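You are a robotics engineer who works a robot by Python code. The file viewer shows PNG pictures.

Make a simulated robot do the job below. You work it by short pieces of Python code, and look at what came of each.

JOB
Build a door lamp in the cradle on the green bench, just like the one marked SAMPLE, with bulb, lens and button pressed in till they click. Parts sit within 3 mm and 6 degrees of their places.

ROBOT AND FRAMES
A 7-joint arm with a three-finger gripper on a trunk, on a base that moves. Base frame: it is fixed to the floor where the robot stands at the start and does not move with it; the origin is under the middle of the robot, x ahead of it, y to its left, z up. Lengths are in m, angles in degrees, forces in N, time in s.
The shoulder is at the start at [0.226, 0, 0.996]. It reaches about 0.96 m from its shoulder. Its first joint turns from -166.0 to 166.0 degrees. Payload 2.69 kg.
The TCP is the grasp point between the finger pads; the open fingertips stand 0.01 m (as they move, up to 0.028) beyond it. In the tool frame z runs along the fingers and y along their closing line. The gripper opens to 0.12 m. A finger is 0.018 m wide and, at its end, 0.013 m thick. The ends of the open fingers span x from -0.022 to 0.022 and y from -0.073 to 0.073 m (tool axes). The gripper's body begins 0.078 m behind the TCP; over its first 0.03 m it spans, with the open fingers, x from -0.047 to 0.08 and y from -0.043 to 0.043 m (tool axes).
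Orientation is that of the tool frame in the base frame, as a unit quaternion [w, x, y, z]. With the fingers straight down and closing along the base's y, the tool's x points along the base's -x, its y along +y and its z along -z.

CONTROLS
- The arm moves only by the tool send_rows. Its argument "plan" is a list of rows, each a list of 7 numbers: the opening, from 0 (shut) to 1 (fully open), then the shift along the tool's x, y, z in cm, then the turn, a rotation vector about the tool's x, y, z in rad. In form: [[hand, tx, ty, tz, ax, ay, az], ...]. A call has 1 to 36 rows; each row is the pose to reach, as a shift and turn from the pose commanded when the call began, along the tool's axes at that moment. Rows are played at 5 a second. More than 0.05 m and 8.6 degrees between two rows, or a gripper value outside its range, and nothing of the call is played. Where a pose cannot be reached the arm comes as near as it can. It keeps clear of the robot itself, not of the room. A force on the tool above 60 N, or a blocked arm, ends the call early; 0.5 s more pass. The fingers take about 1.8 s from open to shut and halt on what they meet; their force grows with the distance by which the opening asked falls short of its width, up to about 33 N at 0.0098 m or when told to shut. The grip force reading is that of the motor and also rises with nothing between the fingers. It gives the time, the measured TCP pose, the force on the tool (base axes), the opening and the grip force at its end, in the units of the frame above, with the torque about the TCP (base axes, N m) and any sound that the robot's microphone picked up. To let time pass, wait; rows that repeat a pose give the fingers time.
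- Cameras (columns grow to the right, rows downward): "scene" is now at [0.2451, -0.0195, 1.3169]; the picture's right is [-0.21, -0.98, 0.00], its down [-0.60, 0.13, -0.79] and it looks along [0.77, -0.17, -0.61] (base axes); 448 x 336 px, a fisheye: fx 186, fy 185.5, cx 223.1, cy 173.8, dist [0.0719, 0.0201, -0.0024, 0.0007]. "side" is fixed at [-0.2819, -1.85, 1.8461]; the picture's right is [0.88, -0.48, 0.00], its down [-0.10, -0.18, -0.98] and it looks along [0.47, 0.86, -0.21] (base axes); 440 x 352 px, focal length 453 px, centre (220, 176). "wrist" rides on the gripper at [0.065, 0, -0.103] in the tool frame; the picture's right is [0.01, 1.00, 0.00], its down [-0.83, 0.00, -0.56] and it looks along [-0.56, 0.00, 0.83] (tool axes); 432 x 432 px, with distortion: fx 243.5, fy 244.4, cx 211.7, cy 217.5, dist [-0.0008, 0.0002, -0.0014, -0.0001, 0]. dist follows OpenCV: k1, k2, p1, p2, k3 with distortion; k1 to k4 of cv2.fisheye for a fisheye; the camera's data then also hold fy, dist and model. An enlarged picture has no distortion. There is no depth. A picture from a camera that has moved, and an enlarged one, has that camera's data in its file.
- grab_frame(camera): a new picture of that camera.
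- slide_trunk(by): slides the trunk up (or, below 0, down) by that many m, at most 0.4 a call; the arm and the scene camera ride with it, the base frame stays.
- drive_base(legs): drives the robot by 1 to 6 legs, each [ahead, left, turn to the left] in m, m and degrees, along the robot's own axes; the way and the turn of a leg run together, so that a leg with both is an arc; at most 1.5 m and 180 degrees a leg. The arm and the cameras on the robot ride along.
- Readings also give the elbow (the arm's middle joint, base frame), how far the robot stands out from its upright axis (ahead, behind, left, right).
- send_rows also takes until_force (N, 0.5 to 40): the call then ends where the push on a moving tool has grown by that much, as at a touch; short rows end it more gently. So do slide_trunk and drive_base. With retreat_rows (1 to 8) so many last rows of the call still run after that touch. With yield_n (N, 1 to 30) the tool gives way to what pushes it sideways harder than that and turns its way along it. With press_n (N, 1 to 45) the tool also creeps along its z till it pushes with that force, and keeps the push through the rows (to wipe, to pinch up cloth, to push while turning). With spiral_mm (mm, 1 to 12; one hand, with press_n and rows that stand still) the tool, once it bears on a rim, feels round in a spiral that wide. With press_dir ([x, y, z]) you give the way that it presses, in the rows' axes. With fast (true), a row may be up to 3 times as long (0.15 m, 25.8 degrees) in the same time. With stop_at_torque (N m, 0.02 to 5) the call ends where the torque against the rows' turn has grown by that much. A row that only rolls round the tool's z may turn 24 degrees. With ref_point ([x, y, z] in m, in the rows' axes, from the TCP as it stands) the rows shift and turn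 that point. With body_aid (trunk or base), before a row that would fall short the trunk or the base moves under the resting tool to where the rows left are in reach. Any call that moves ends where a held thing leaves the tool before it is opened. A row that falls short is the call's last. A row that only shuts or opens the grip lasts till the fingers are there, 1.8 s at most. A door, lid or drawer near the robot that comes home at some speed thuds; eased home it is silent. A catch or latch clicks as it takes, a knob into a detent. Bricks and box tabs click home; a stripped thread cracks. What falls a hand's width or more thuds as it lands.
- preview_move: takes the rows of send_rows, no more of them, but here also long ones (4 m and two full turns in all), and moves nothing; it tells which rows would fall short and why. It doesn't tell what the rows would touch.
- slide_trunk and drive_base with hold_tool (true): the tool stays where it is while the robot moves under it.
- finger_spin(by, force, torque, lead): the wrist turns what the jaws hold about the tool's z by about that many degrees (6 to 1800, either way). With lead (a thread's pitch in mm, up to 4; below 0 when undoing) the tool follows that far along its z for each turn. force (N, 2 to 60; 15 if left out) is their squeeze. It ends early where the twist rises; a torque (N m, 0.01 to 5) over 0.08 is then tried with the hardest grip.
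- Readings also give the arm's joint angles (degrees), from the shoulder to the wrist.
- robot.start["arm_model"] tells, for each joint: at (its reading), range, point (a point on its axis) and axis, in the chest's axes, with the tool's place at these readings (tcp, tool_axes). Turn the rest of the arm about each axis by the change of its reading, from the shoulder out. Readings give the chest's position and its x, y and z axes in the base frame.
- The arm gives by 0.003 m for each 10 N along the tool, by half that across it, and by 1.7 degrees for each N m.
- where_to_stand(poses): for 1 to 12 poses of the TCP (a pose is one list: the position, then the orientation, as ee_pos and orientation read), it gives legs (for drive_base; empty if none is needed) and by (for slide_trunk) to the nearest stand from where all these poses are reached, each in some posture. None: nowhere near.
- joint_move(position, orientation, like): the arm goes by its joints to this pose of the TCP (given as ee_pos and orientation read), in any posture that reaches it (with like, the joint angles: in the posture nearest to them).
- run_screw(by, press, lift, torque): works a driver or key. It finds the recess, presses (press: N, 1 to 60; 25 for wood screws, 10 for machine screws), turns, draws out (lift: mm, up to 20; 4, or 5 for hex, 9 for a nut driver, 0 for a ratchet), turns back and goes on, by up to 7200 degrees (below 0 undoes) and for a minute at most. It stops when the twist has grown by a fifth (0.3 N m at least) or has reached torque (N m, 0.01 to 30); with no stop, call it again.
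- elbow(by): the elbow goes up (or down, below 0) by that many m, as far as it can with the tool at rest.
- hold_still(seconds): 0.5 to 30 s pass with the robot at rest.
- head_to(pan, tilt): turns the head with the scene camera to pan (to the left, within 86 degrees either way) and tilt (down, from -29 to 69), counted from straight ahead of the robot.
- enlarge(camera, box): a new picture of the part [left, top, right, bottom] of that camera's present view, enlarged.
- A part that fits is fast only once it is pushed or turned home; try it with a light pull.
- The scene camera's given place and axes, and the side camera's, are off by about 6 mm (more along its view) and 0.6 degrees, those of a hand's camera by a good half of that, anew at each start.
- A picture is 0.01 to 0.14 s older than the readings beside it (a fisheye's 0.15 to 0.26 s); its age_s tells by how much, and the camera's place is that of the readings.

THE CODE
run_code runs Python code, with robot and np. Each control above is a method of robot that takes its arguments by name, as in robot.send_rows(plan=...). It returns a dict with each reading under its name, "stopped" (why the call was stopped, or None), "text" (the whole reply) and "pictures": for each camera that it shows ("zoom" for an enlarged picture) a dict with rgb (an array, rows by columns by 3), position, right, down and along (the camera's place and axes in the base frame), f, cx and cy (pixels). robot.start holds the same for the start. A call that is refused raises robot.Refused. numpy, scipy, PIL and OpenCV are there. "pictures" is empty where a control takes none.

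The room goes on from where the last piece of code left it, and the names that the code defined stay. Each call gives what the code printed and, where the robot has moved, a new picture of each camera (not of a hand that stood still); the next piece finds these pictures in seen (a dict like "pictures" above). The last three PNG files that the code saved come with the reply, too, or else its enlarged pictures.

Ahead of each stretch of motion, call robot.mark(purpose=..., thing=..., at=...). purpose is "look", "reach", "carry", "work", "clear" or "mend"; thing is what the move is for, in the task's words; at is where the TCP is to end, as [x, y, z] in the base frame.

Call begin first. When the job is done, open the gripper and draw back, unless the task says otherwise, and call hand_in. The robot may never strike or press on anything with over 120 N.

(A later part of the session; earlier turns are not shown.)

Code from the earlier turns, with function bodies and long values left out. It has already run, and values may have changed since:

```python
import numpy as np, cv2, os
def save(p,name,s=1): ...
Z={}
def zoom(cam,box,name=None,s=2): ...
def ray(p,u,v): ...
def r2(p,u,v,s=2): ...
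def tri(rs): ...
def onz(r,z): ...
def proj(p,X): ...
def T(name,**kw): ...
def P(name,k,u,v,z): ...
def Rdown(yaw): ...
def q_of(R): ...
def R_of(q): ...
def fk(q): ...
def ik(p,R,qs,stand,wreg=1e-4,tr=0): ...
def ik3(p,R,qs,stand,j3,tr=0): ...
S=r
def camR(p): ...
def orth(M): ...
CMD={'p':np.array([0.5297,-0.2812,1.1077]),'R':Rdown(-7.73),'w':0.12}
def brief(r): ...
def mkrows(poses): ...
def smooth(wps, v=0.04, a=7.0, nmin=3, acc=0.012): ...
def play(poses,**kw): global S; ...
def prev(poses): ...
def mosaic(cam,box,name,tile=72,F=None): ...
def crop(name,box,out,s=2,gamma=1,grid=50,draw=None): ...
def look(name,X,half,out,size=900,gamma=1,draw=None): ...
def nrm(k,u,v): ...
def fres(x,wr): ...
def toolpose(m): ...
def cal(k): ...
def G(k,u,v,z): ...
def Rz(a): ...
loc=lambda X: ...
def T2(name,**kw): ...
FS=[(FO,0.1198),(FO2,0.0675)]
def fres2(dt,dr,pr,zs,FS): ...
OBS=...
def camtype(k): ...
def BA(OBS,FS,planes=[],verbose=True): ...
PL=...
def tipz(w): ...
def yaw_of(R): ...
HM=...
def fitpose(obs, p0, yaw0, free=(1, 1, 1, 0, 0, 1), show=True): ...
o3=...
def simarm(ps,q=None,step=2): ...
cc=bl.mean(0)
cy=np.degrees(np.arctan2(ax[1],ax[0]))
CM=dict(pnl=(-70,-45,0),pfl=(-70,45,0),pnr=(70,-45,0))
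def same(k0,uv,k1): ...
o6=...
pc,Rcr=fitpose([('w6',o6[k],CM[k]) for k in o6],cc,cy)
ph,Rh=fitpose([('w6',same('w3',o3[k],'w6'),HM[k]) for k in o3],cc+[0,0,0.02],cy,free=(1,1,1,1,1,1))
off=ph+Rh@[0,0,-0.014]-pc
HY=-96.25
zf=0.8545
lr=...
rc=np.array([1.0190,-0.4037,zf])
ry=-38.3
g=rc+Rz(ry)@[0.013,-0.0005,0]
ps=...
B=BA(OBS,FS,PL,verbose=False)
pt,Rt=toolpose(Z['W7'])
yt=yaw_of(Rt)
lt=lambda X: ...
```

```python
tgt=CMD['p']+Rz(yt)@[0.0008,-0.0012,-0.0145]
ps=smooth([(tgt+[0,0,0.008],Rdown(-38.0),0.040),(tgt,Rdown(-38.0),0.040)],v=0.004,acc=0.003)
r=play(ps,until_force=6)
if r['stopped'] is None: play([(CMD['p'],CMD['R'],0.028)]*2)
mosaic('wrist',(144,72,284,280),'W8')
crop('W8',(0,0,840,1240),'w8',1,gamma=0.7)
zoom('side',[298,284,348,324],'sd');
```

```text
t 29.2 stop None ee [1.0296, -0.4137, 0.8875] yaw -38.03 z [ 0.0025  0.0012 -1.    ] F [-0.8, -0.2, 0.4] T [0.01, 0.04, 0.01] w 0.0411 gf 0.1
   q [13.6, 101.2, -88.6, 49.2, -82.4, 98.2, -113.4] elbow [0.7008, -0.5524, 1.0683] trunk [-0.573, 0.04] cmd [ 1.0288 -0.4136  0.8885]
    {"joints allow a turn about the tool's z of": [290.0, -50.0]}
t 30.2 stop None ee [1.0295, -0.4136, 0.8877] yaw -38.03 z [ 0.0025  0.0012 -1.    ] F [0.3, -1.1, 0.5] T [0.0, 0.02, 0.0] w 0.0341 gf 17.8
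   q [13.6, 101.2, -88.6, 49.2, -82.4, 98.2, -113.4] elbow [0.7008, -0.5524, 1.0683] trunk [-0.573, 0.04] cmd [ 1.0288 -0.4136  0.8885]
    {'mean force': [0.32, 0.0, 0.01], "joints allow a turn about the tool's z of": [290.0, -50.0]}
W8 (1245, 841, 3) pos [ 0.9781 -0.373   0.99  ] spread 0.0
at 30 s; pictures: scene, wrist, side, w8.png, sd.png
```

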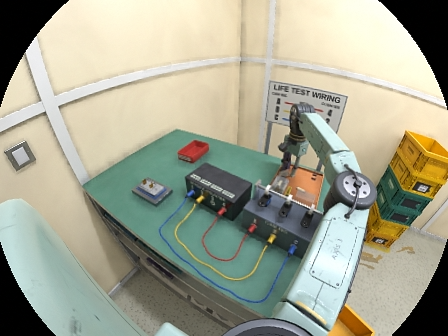

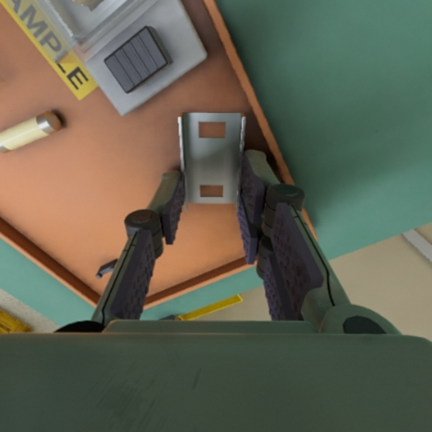

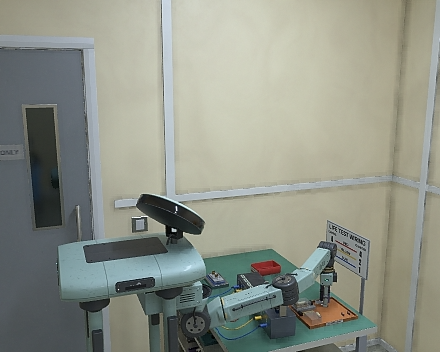

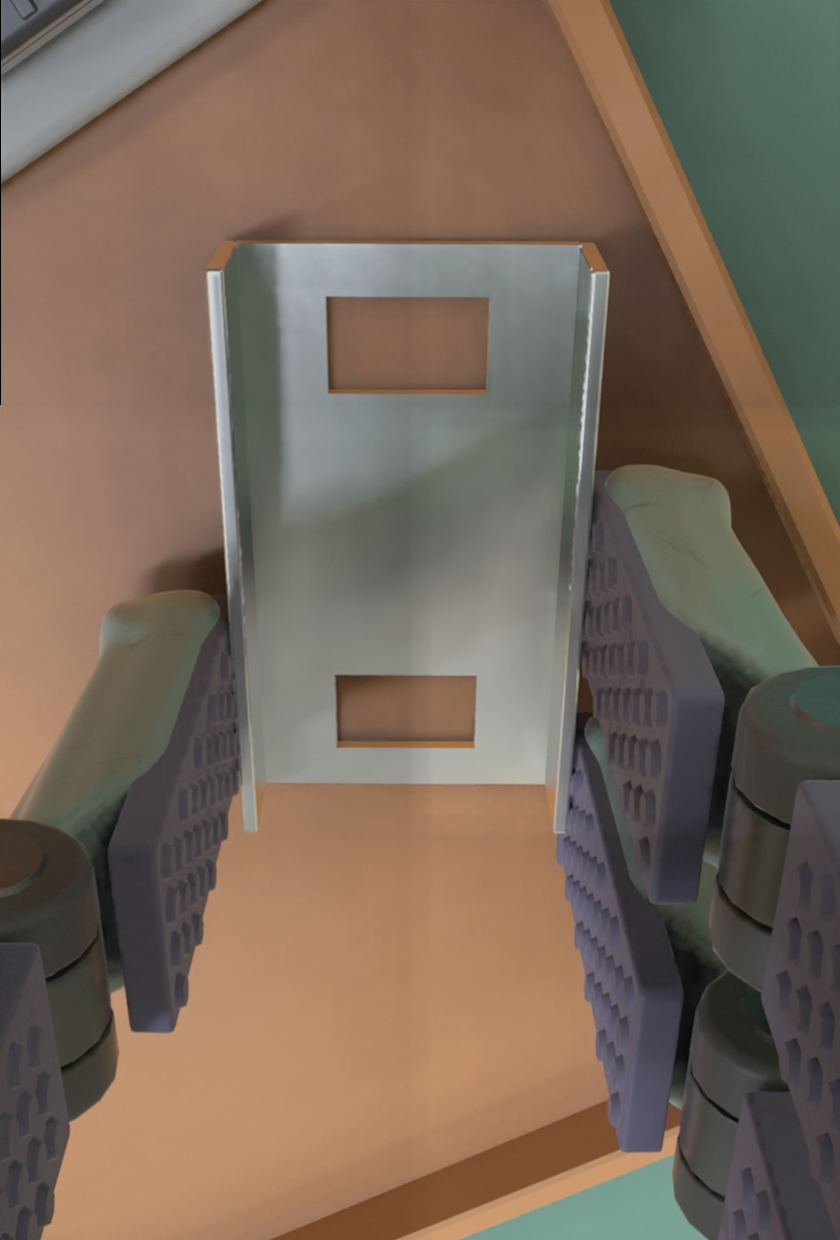

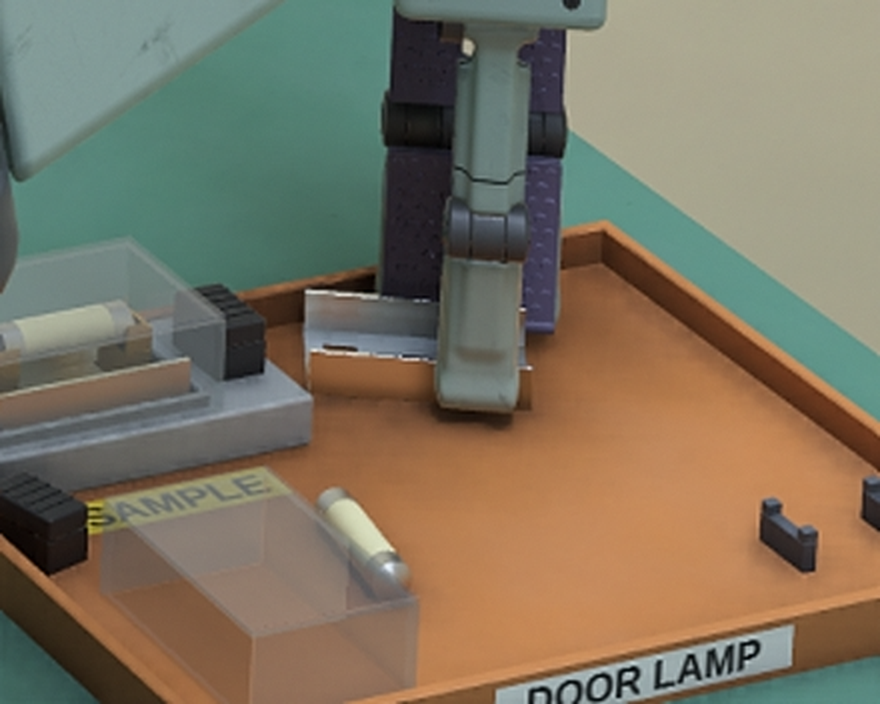

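```python
RM=dict(w1=(-27.9,-17,11.7),w2=(-27.9,17,11.7),w3=(27.9,-17,11.7),w4=(27.9,17,11.7),a1=(-23.55,-7.52,1.2),a2=(-23.55,7.52,1.2),a3=(-14.7,-7.52,1.2),a4=(-14.7,7.52,1.2),b1=(14.7,-7.52,1.2),b2=(14.7,7.52,1.2),b3=(23.55,-7.52,1.2),b4=(23.55,7.52,1.2))
o8=dict(w1=(206,270),w2=(610,271),w3=(245,831),w4=(566,833),a1=(326,296),a2=(490,297),a3=(328,394),a4=(487,395),b1=(335,675),b2=(477,676),b3=(337,747),b4=(475,748))
pr,Rr=fitpose([('w8',o8[k],RM[k]) for k in o8],rc,ry,free=(1,1,1,1,1,1))
pt,Rt=toolpose(Z['W8']);inh=Rt.T@(pr-pt);print('in tool',inh,yaw_of(Rt))
PH=np.array([0.7078,0.0402,0.8822])
LC=PH+Rz(HY)@[-0.0118,0,0]
g=LC+[0,0,0.0172+0.0045]-Rdown(HY)@inh;print(g)
w=0.028
ps=smooth([(CMD['p']+[0,0,0.06],CMD['R'],w),((0.995,-0.365,1.015),Rdown(-44),w),((0.87,-0.19,1.035),Rdown(-67),w),((g[0]+0.02,g[1]-0.03,1.01),Rdown(HY+4),w),(g+[0,0,0.03],Rdown(HY),w),(g,Rdown(HY),w)],acc=0.01)
if prev(ps):
    robot.mark(purpose='carry',thing='reflector',at=list(g-[0,0,0.0217]))
    play(ps)
    mosaic('wrist',(126,54,300,280),'W9')
    crop('W9',(0,0,1045,1355),'w9',0.9,gamma=0.7)
    mosaic('scene',(128,160,172,204),'S9',tile=44)
    look('S9',(0.715,0.05,0.885),0.06,'s9c');
```

```text
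pose [ 1.0188 -0.405   0.854 ] yaw -37.94 tilt [-0.0047 -0.1785] rms px 0.50 max 1.1
in tool [ 0.0135 -0.0001  0.0336] -37.949053252921516
[0.7077 0.0385 0.9375]
22 every row is in reach
t 35.1 stop None ee [0.7087, 0.0396, 0.9369] yaw -96.16 z [ 0.  0. -1.] F [0.2, -0.2, 0.1] T [-0.01, 0.02, -0.01] w 0.0341 gf 17.9
   q [-26.3, 112.8, -94.2, 69.3, -67.2, 94.2, 4.0] elbow [0.6653, -0.3162, 1.1318] trunk [-0.573, 0.04] cmd [0.7077 0.0385 0.9375]
    {"joints allow a turn about the tool's z of": [170.0, -180.0]}
W9 (1352, 1045, 3) pos [0.7144 0.104  1.0404] spread 0.0
S9 (448, 447, 3) pos [ 0.3722 -0.4095  1.3157] spread 0.0
at 35 s; pictures: scene, wrist, side, w9.png, s9c.png
```

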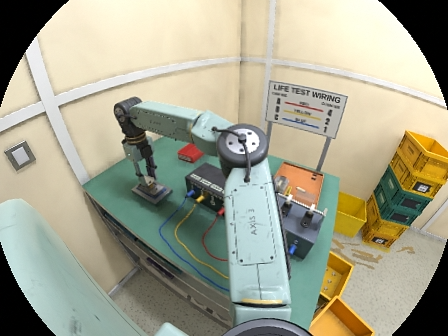

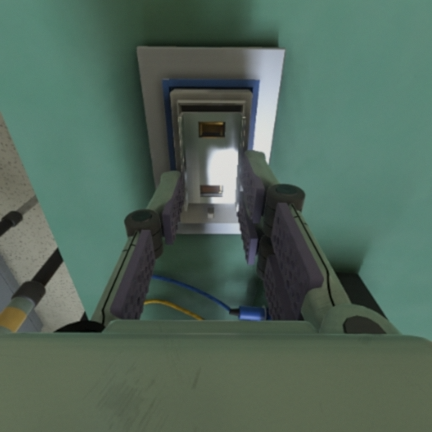

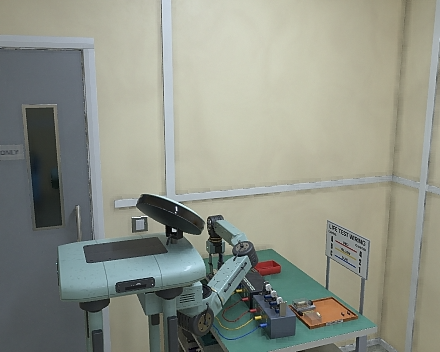

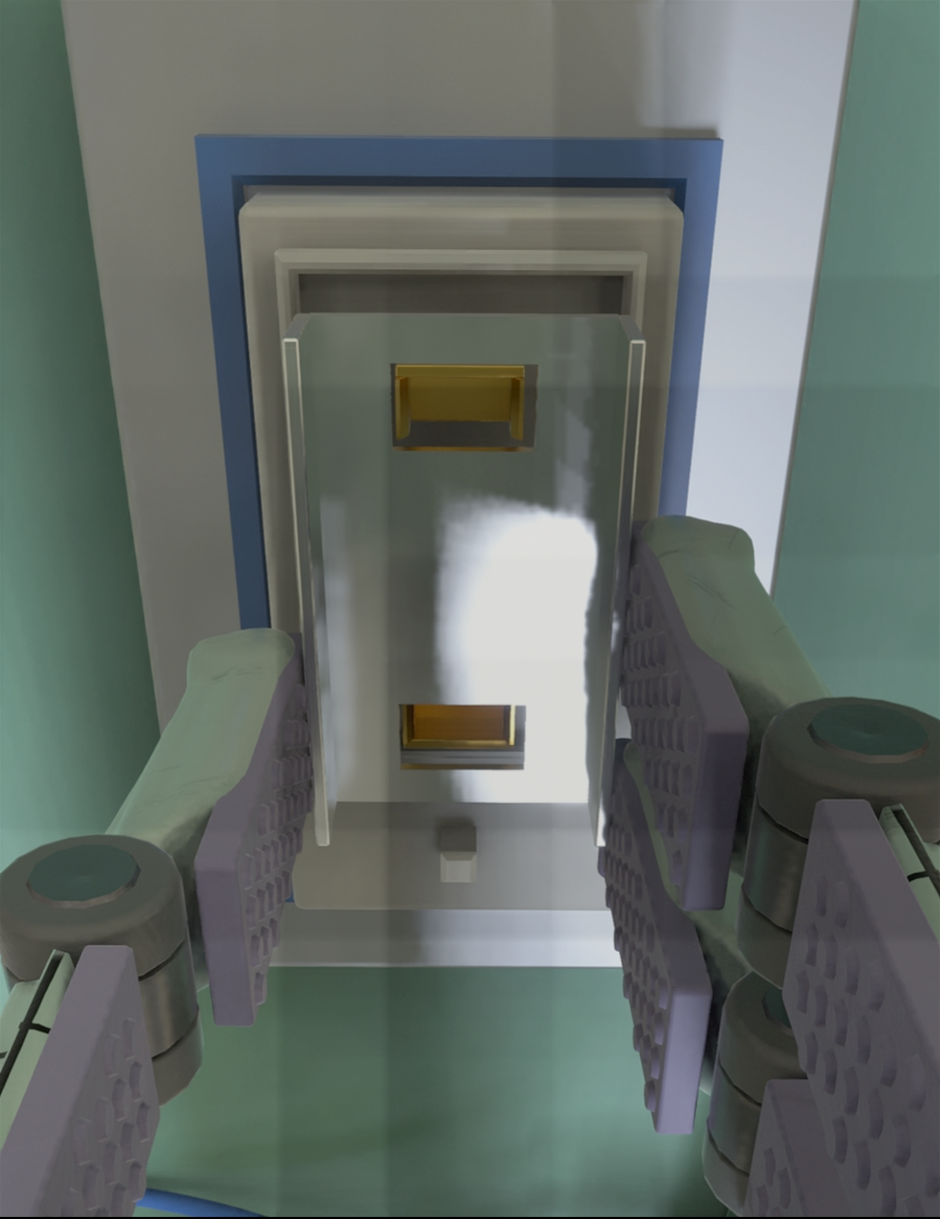

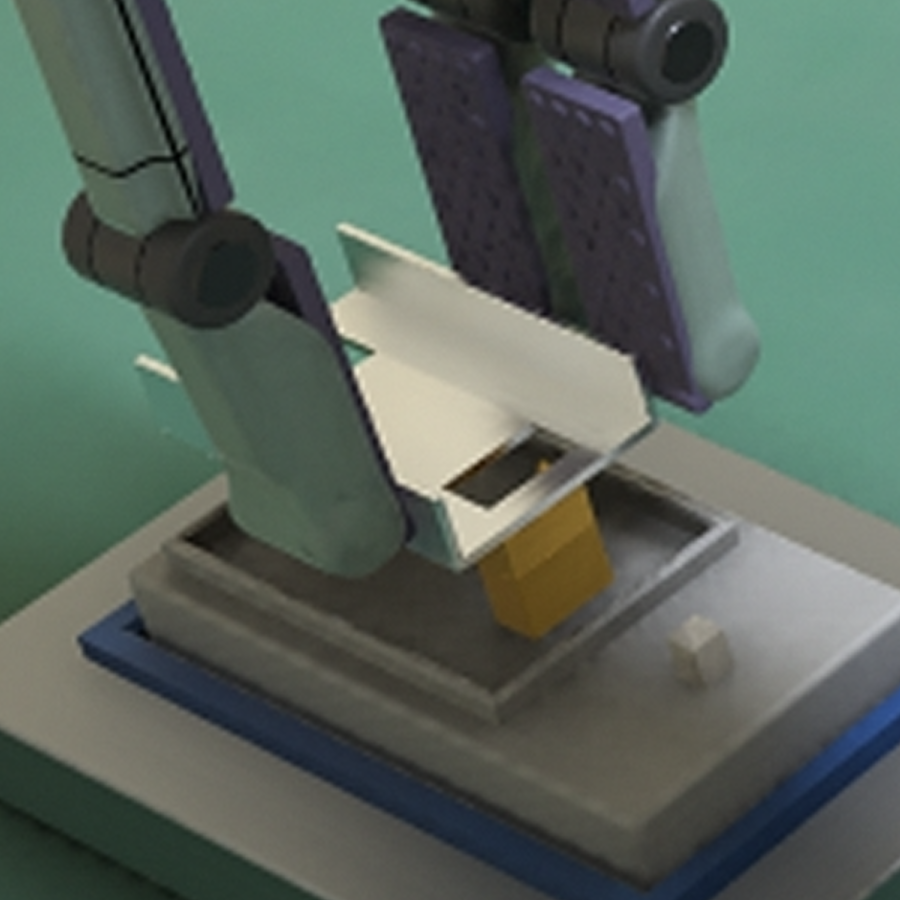

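```python
HM.update(s1=(32.86,-2.47,0),s2=(32.86,2.47,0))
o9=dict(c3=(239,210),c4=(684,213),c2=(295,909),r3=(275,254),r4=(647,256),At1=(395,366),At2=(524,367),Bt1=(403,749),Bt2=(515,750),s1=(441,826),s2=(476,826))
ph,Rh=fitpose([('w9',o9[k],HM[k]) for k in o9],PH,HY)
r9=dict(w1=(283,339),w2=(646,340),w3=(318,845),w4=(607,846),a1=(390,363),a2=(538,364),a3=(392,451),a4=(535,452),b1=(399,704),b2=(526,705),b3=(401,769),b4=(524,770))
pr,Rr=fitpose([('w9',r9[k],RM[k]) for k in r9],LC,HY,free=(1,1,1,1,1,1))
print(same('w8',o8['a1'],'w9'),same('w8',o8['b4'],'w9'))
off=pr-(ph+Rh@[-0.0118,0,0]);print(off*1000)
```

```text
pose [0.7076 0.0406 0.8824] yaw -96.13 tilt [0. 0.] rms px 1.50 max 3.0
pose [0.7094 0.053  0.9037] yaw -96.07 tilt [-0.3055 -0.2926] rms px 0.43 max 1.0
[390.4171 363.19  ] [524.5171 769.99  ]
[ 0.5502  0.6782 21.255 ]
at 35 s; pictures: none, as the robot has not moved
```

```python
p0=CMD['p']+[-0.00055,-0.0007,0]
ps=[(p0+[0,0,-d/1000],CMD['R'],0.028) for d in(1.2,2.4,3.4,4.4,5.4,6.6,8.5,11,13.5,16,18,19.5,20.6,21.4,21.4)]
play(ps,until_force=3.5)
mosaic('wrist',(126,54,300,280),'W10')
crop('W10',(0,0,1045,1355),'w10',0.9,gamma=0.7)
mosaic('scene',(128,160,172,204),'S10',tile=44)
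look('S10',(0.715,0.05,0.875),0.06,'s10c');
```

```text
t 38.2 stop None ee [0.7082, 0.0381, 0.9161] yaw -96.16 z [ 0.  0. -1.] F [-0.7, 0.3, 1.5] T [-0.03, 0.0, 0.01] w 0.0341 gf 18.0
   q [-25.5, 111.5, -94.9, 71.6, -68.2, 92.3, 5.0] elbow [0.6662, -0.3211, 1.1283] trunk [-0.573, 0.04] cmd [0.7071 0.0378 0.9161]
    {"joints allow a turn about the tool's z of": [170.0, -180.0]}
W10 (1352, 1045, 3) pos [0.7135 0.1037 1.02  ] spread 0.0
S10 (448, 447, 3) pos [ 0.3721 -0.4095  1.3158] spread 0.0
at 38 s; pictures: scene, wrist, side, w10.png, s10c.png
```

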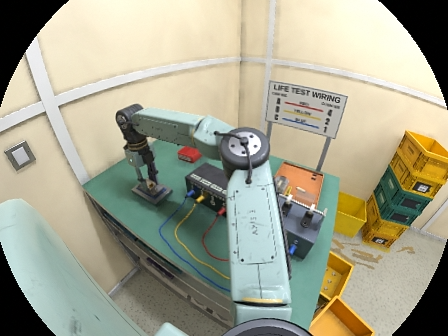

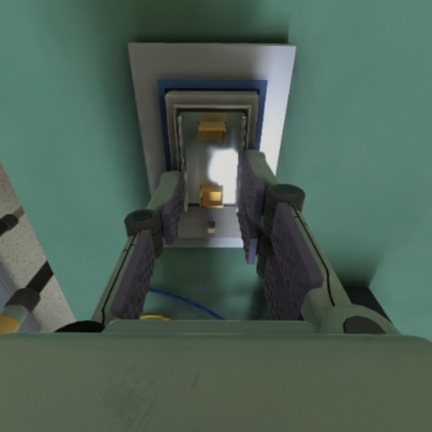

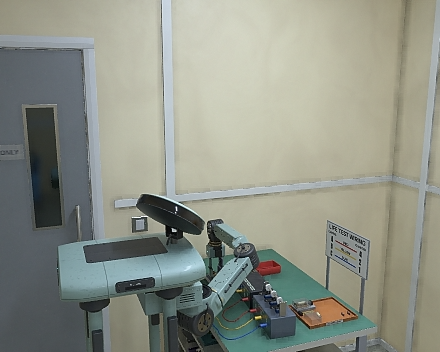

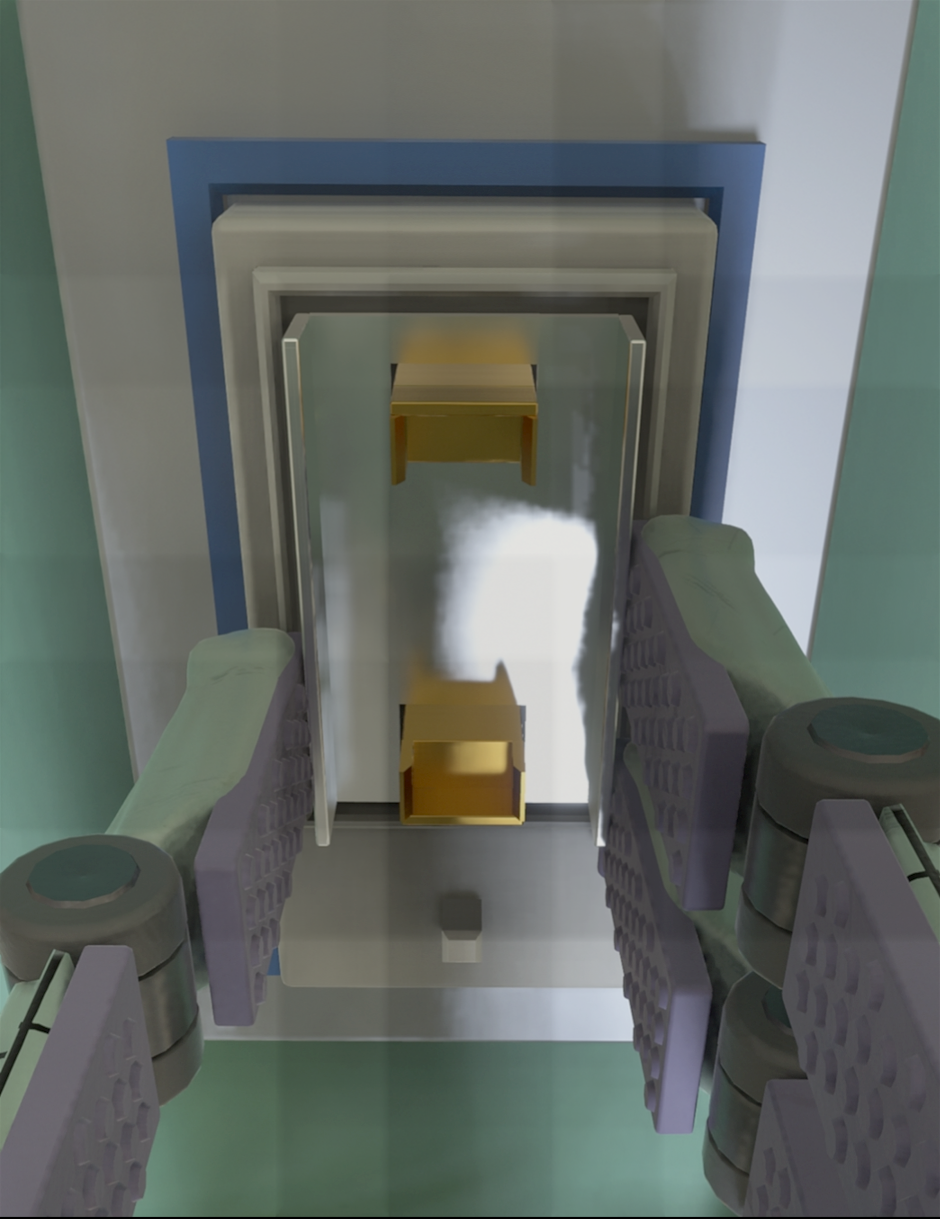

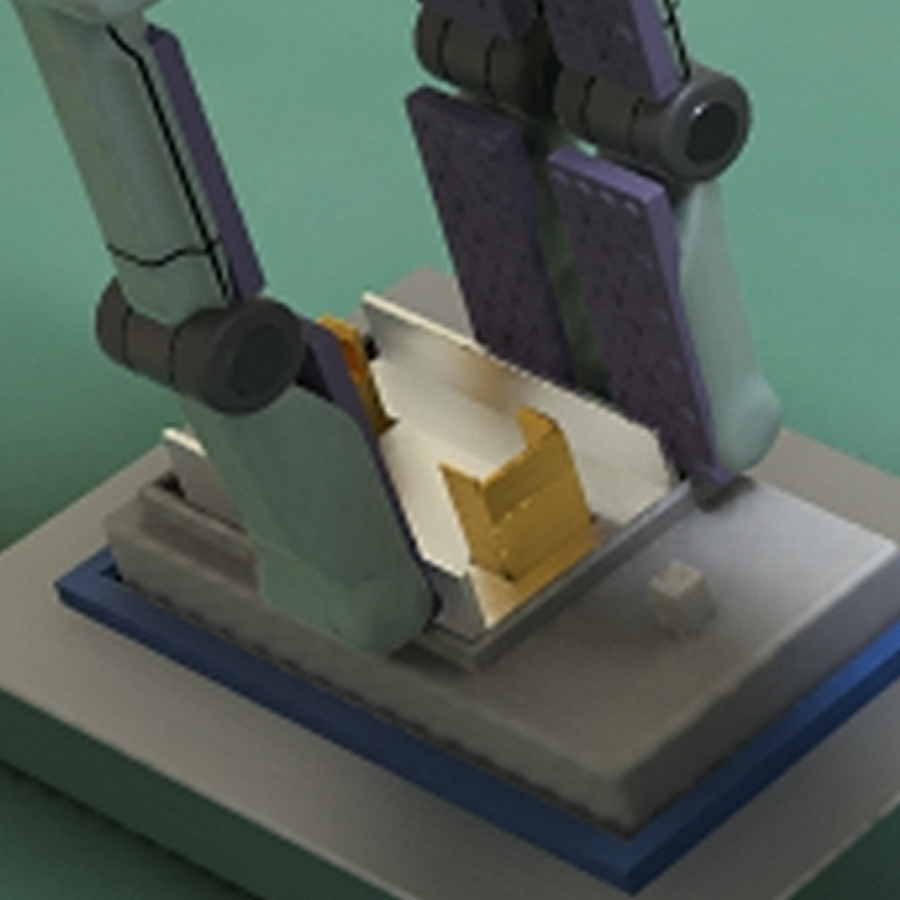

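```python
o10=dict(c3=(211,224),c4=(718,227),c2=(281,986),r3=(253,272),r4=(676,275),At1=(390,403),At2=(538,404),Bt1=(402,824),Bt2=(524,825),s1=(443,894),s2=(481,894))
ph,Rh=fitpose([('w10',o10[k],HM[k]) for k in o10],PH,HY)
pr,Rr=fitpose([('w10',r9[k],RM[k]) for k in r9],LC,HY,free=(1,1,1,1,1,1))
print((pr-(ph+Rh@[-0.0118,0,0]))*1000)
# sample
so=[('w1s',(466,745),HM['c1']),('w1s',(197,683),HM['c2']),('w1s',(424,52),HM['c3']),('w1s',(748,147),HM['c4']),('w2s',(920,768),HM['c1']),('w2s',(581,634),HM['c2']),('w7a',(557,152),HM['c1']),('w7a',(352,297),HM['c2'])]
ps_,Rs_=fitpose(so,(0.926,-0.395,0.8688),-7.5)
ls=lambda X:np.round(1000*Rs_.T@(X-ps_),1)
def T3(name,**kw):
    x,e=tri([ray(cal(k),*v) for k,v in kw.items()]); print(name,ls(x),np.round(np.array(e)*1000,2)); return x
T3('btn top a',w1s=(463,655),w2s=(1023,593),w7a=(414,78));T3('btn top b',w1s=(428,733),w2s=(935,719),w7a=(467,168));T3('btn top c',w1s=(303,699),w2s=(776,649),w7a=(364,242));T3('btn top d',w1s=(334,618),w2s=(855,522),w7a=(307,162))
T3('btn bottom',w1s=(315,603),w2s=(786,501));T3('btn bottom',w1s=(288,668),w2s=(711,625))
T3('lens bottom',w1s=(262,540),w2s=(728,402));T3('lens top',w1s=(291,594),w2s=(848,419))
T3('clip top',w1s=(496,550),w2s=(1141,400));T3('refl top',w1s=(527,588),w2s=(1139,490))
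for h in(26,28,30):print('lens',h,[ls(G('w1s',u,v,ps_[2]+h/1000)) for u,v in[(291,594),(577,664),(816,184),(485,88)]])
print('lens base',[ls(G('w1s',u,v,ps_[2])) for u,v in[(262,540),(436,69)]])
look('W1',ps_+Rs_@[-0.012,0,0.012],0.036,'w1sb',gamma=0.8)
look('W1',(0.945,-0.47,0.86),0.03,'w1b',gamma=0.8);
```

```text
pose [0.7076 0.0409 0.8816] yaw -96.09 tilt [0. 0.] rms px 2.12 max 4.0
pose [0.7088 0.0523 0.883 ] yaw -96.08 tilt [-0.2293 -0.1968] rms px 0.43 max 1.0
[-0.064  -0.3985  1.4189]
pose [ 0.9253 -0.391   0.867 ] yaw -7.50 tilt [0. 0.] rms px 2.58 max 5.0
btn top a [27.9 10.7 15.3] [0.19 0.31 0.38]
btn top b [41.7 10.9 15.4] [0.21 0.19 0.32]
btn top c [ 41.2 -11.   15.6] [0.2  0.22 0.09]
btn top d [ 27.6 -11.2  15.5] [0.44 0.75 0.35]
btn bottom [ 28.6 -12.2   4.1] [0.69 0.69]
btn bottom [ 42.1 -10.5  -0.1] [0.14 0.14]
lens bottom [ 22.1 -22.7   0.4] [0.18 0.18]
lens top [ 22.  -22.7  25.2] [0.27 0.27]
clip top [10.5  7.6 17. ] [0.28 0.28]
refl top [16.1 17.  12.3] [0.26 0.26]
lens 26 [array([ 21.9, -22.7,  26. ]), array([21.9, 23.6, 26. ]), array([-45.9,  23.2,  26. ]), array([-45.8, -22.8,  26. ])]
lens 28 [array([ 21.3, -23.3,  28. ]), array([21.3, 22.6, 28. ]), array([-45.9,  22.2,  28. ]), array([-45.8, -23.4,  28. ])]
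lens 30 [array([ 20.7, -23.9,  30. ]), array([20.7, 21.5, 30. ]), array([-45.9,  21.2,  30. ]), array([-45.8, -24.1,  30. ])]
lens base [array([ 22.3, -22.5,   0. ]), array([-46.4, -22.3,   0. ])]
at 38 s; pictures: w1sb.png, w1b.png
```

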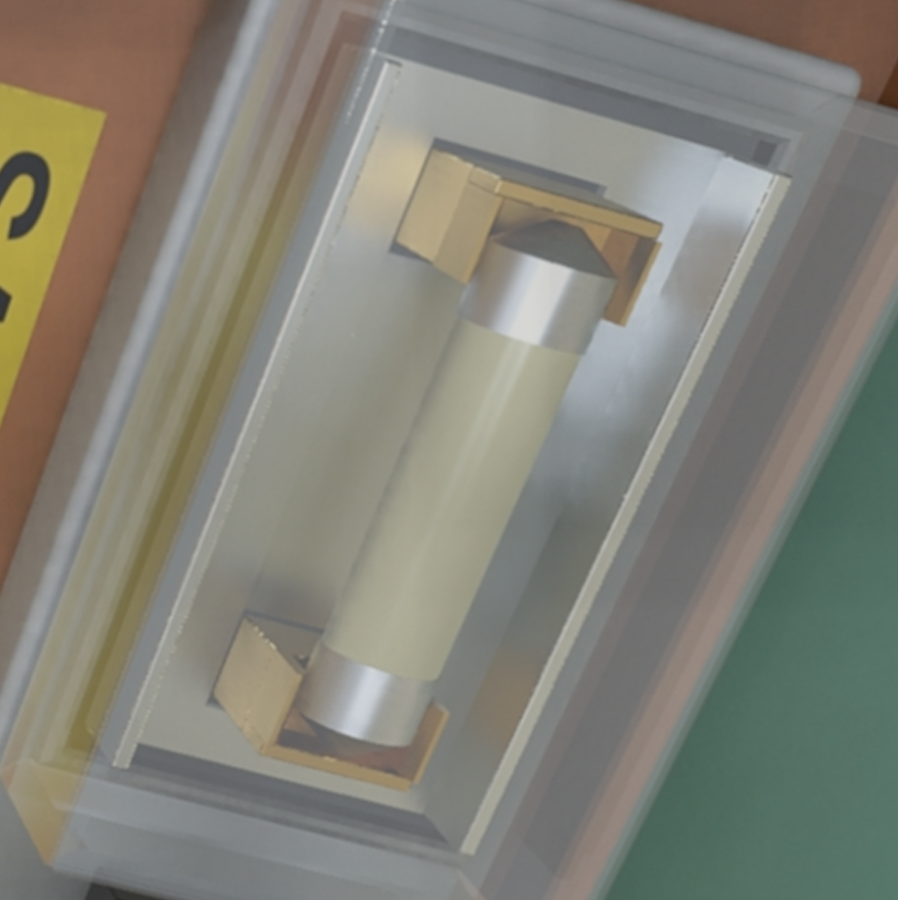

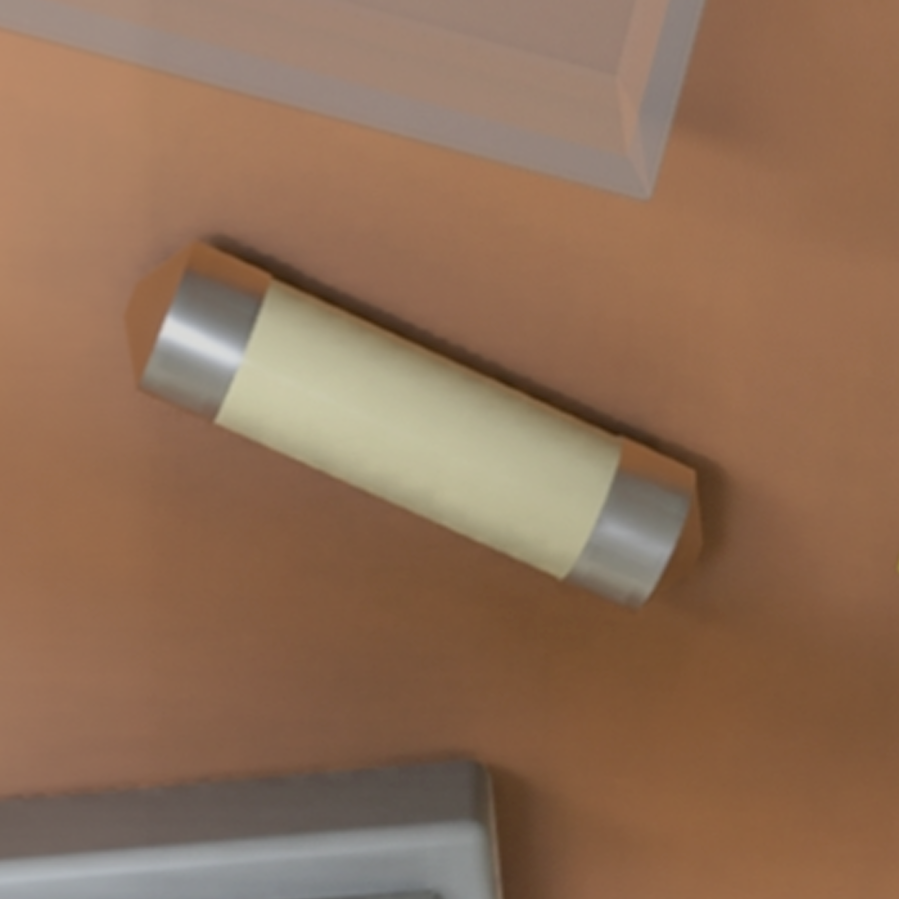

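```python
def onplane(r,p,n):
    o,d=r;return o+d*((p-o)@n)/(d@n)
def midray(k,a,b):
    o,d1=ray(cal(k),*a);_,d2=ray(cal(k),*b);d=d1+d2;return (o,d/np.linalg.norm(d)),np.arccos(d1@d2)
so2=[('w1sb',(433,149),HM['A1']),('w1sb',(245,615),HM['B1']),('w1sb',(502,181),HM['At1']),('w1sb',(662,223),HM['At2']),('w1sb',(262,754),HM['Bt1']),('w1sb',(410,790),HM['Bt2']),('w1sb',(861,70),HM['c4'])]+so[:3]
ps_,Rs_=fitpose(so2,(0.926,-0.395,0.8688),-7.5)
for a,b in(((490,243),(614,278)),((298,708),(415,743))):
    r,an=midray('w1sb',a,b);X=onplane(r,ps_,Rs_[:,1]);print('sample bulb',ls(X),an*np.linalg.norm(X-r[0]))
zb_=zf+0.0052
for k,prs in(('w1b',(((200,239),(138,385)),((697,471),(640,608)))),('w2s',(((95,87),(48,197)),((385,307),(328,398))))):
    E=[]
    for a,b in prs:
        r,an=midray(k,a,b);X=onz(r,zb_);E.append(X);print(k,X,an*np.linalg.norm(X-r[0]))
    bc=(E[0]+E[1])/2;d=E[0]-E[1];by=np.degrees(np.arctan2(d[1],d[0]));print(bc,by,np.linalg.norm(d))
print('tips',np.linalg.norm(G('w1b',128,303,zb_)-G('w1b',700,555,zb_)))
bc=np.array([0.9395,-0.4718,zb_])
lb=lambda X:np.round(1000*Rz(by).T@(X-bc),1)
LT=np.array([G('w1l',u,v,zf+0.026) for u,v in[(130,52),(636,206),(542,553),(88,431)]]);lc=LT.mean(0);d=LT[0]+LT[3]-LT[1]-LT[2];ly=np.degrees(np.arctan2(d[1],d[0]));print('lens',lc,ly,[np.round(1000*Rz(ly).T@(x-lc),1) for x in LT])
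print('lens in bulb frame',[lb(x) for x in LT],lb(G('w2s',383,41,zf+0.026)))
BT=np.array([G('w1l',u,v,zf+0.014) for u,v in[(727,162),(888,157),(877,274),(721,279)]]);kc=BT.mean(0);d=BT[3]+BT[2]-BT[0]-BT[1];ky=np.degrees(np.arctan2(d[1],d[0]));print('button',kc,ky,[np.round(1000*Rz(ky).T@(x-kc),1) for x in BT])
print('sample in button frame',[np.round(1000*Rz(ky).T@(ps_+Rs_@np.array(HM[k])/1000-kc),1) for k in('c3','c2')])
print('tray in button frame',[np.round(1000*Rz(ky).T@(G('w1l',u,v,zf+0.01)-kc),1) for u,v in((470,0),(899,133))])
print('tray in lens frame',[np.round(1000*Rz(ly).T@(G('w1l',u,v,zf+0.01)-lc),1) for u,v in((470,0),(899,133),(67,0),(15,700))])
crop('W3',(720,400,960,620),'clipA',4,gamma=0.7);crop('W3',(720,770,960,990),'clipB',4,gamma=0.6);
```

```text
pose [ 0.9252 -0.3907  0.8675] yaw -7.19 tilt [0. 0.] rms px 2.72 max 7.6
sample bulb [-30.2   0.   16.5] 0.009692444822320987
sample bulb [ 6.7  0.  17.4] 0.010030927147605187
w1b [ 0.9359 -0.4908  0.8597] 0.010214179216461698
w1b [ 0.9474 -0.4554  0.8597] 0.009862163797558842
[ 0.9416 -0.4731  0.8597] -108.02189793613206 0.03719875965185803
w2s [ 0.9361 -0.4915  0.8597] 0.010160526056716532
w2s [ 0.9479 -0.456   0.8597] 0.010026074181286974
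[ 0.942  -0.4737  0.8597] -108.4085332929369 0.03736784099611247
tips 0.04238120279235383
lens [ 0.8932 -0.4914  0.8805] -98.10785173421642 [array([ 33.7, -22.9,   0. ]), array([-33.7, -22.8,   0. ]), array([-33.7,  22.8,   0. ]), array([33.7, 22.9,  0. ])]
lens in bulb frame [array([ 70.4, -54.2,  20.8]), array([  4.1, -66.2,  20.8]), array([ -4.1, -21.4,  20.8]), array([62.3, -9.2, 20.8])] [ -0.7 -15.3  20.8]
button [ 0.8748 -0.4302  0.8685] 8.410484822525794 [array([ -7.2, -11. ,   0. ]), array([-6.9, 11. ,  0. ]), array([ 7.1, 11.1,  0. ]), array([  6.9, -11.1,   0. ])]
sample in button frame [array([ 3. , 20.5, -1. ]), array([94.9, -5.1, -1. ])]
tray in button frame [array([-26.7, -45.7,  -4. ]), array([-9.6, 13.1, -4. ])]
tray in lens frame [array([ -6.6, -39.5, -16. ]), array([-67.8, -39.8, -16. ]), array([ 45.6, -26.2, -16. ]), array([ 43.8,  70.9, -16. ])]
at 38 s; pictures: clipA.png, clipB.png
```

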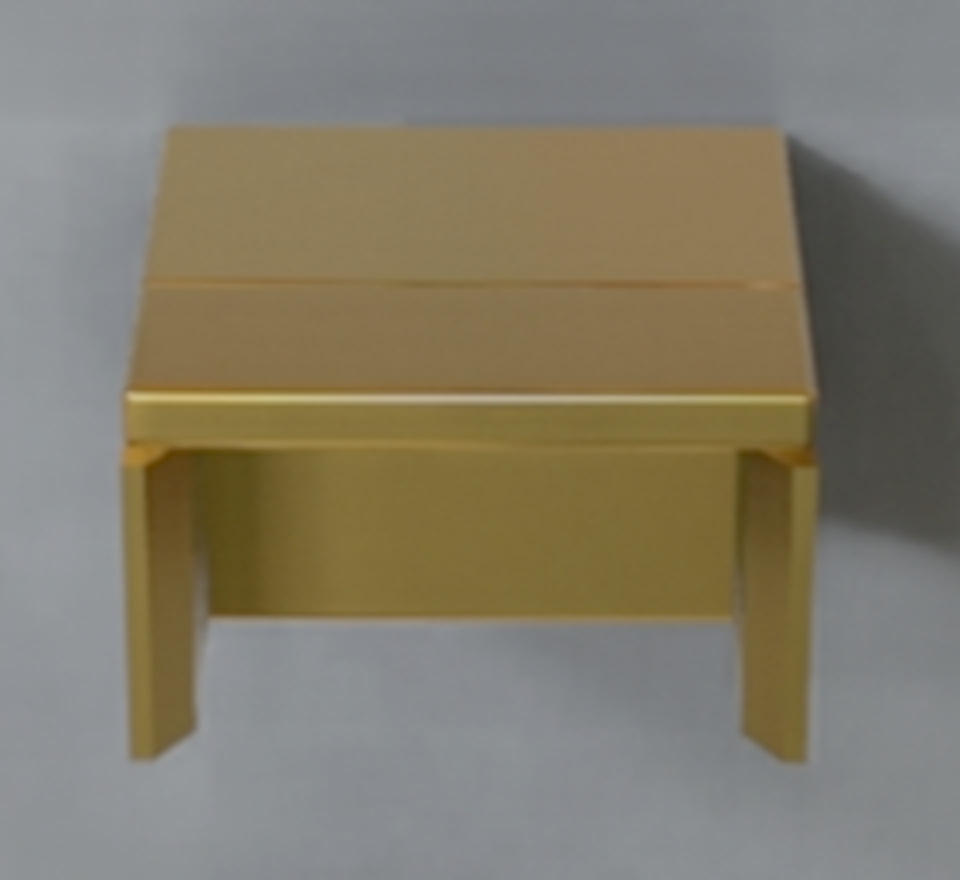

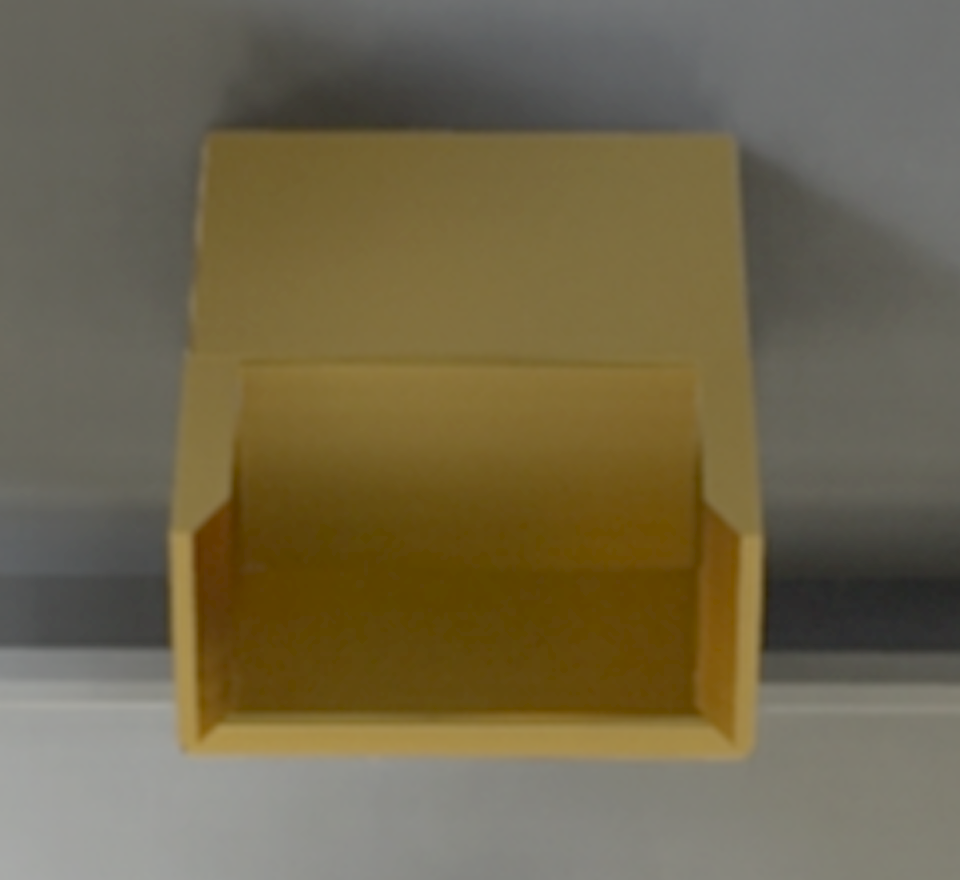

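```python
bc=np.array([0.9419,-0.4735,zb_]);by=-108.3
g=bc+Rz(by)@[0,0.002,0]
robot.mark(purpose='clear',thing='reflector',at=list(CMD['p']))
play([(CMD['p'],CMD['R'],0.044)])
ps=smooth([(CMD['p']+[0,0,0.04],CMD['R'],0.044),((0.735,-0.01,1.015),Rdown(-97),0.04),((0.85,-0.22,1.04),Rdown(-102),0.028),((g[0]-0.012,g[1]+0.05,1.0),Rdown(by+1),0.018),((g[0],g[1],0.95),Rdown(by),0.018),((g[0],g[1],0.913),Rdown(by),0.018)],acc=0.01)
simarm(ps,step=3)
if S['gripper_width']>0.04 and prev(ps):
    robot.mark(purpose='reach',thing='bulb',at=[g[0],g[1],0.884])
    play(ps)
    mosaic('wrist',(0,0,432,330),'W11')
    crop('W11',(0,0,2595,1973),'w11a',0.45,gamma=0.8)
    crop('W11',(950,800,1550,1400),'w11',1.6,gamma=0.7)
    mosaic('scene',(128,168,178,212),'S11',tile=44)
    look('S11',(0.715,0.045,0.872),0.065,'s11c');
```

```text
t 39.0 stop None ee [0.7077, 0.0381, 0.9147] yaw -96.16 z [ 0.  0. -1.] F [1.2, -0.5, -0.3] T [-0.01, 0.01, 0.02] w 0.0442 gf 0.0
   q [-25.4, 111.4, -95.0, 71.9, -68.2, 92.1, 5.1] elbow [0.6662, -0.3209, 1.122] trunk [-0.573, 0.04] cmd [0.7071 0.0378 0.9161]
    {'mean force': [0.29, 0.4, 0.8], "joints allow a turn about the tool's z of": [170.0, -180.0]}
[0.707 0.038 0.923] -96 [-26. 112. -95.  71. -68.  93.   5.] 0.0 [ 0.667 -0.32   1.128]
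[0.718 0.02  0.994] -97 [-25. 117. -91.  67. -65.  99.   2.] 0.0 [ 0.657 -0.33   1.157]
[ 0.771 -0.073  1.029] -98 [-10. 120. -87.  72. -62. 102.  -4.] 0.0 [ 0.669 -0.408  1.176]
[ 0.827 -0.173  1.039] -101 [  4. 120. -83.  75. -62. 103. -11.] 0.0 [ 0.67  -0.484  1.178]
[ 0.875 -0.276  1.037] -103 [ 16. 118. -82.  75. -64. 104. -19.] 0.0 [ 0.661 -0.55   1.171]
[ 0.918 -0.38   1.015] -106 [ 25. 115. -83.  74. -67. 103. -29.] 0.0 [ 0.649 -0.603  1.154]
[ 0.943 -0.471  0.961] -108 [ 33. 110. -85.  74. -71. 100. -36.] 0.0 [ 0.637 -0.649  1.125]
[ 0.944 -0.474  0.913] -108 [ 34. 107. -88.  78. -74.  96. -35.] 0.0 [ 0.638 -0.661  1.103]
22 every row is in reach
t 43.8 stop None ee [0.9451, -0.4736, 0.9116] yaw -108.07 z [ 0.0016  0.0012 -1.    ] F [0.1, 0.3, -0.2] T [0.01, 0.0, -0.03] w 0.0177 gf 0.0
   q [34.1, 104.2, -84.5, 77.7, -77.1, 98.1, -34.5] elbow [0.6391, -0.662, 1.0868] trunk [-0.573, 0.04] cmd [ 0.9438 -0.4741  0.913 ]
    {"joints allow a turn about the tool's z of": [210.0, -130.0]}
W11 (1973, 2595, 3) pos [ 0.9627 -0.4113  1.0151] spread 0.0
S11 (452, 508, 3) pos [ 0.3723 -0.4095  1.3167] spread 0.0
at 44 s; pictures: scene, wrist, side, w11a.png, w11.png, s11c.png
```

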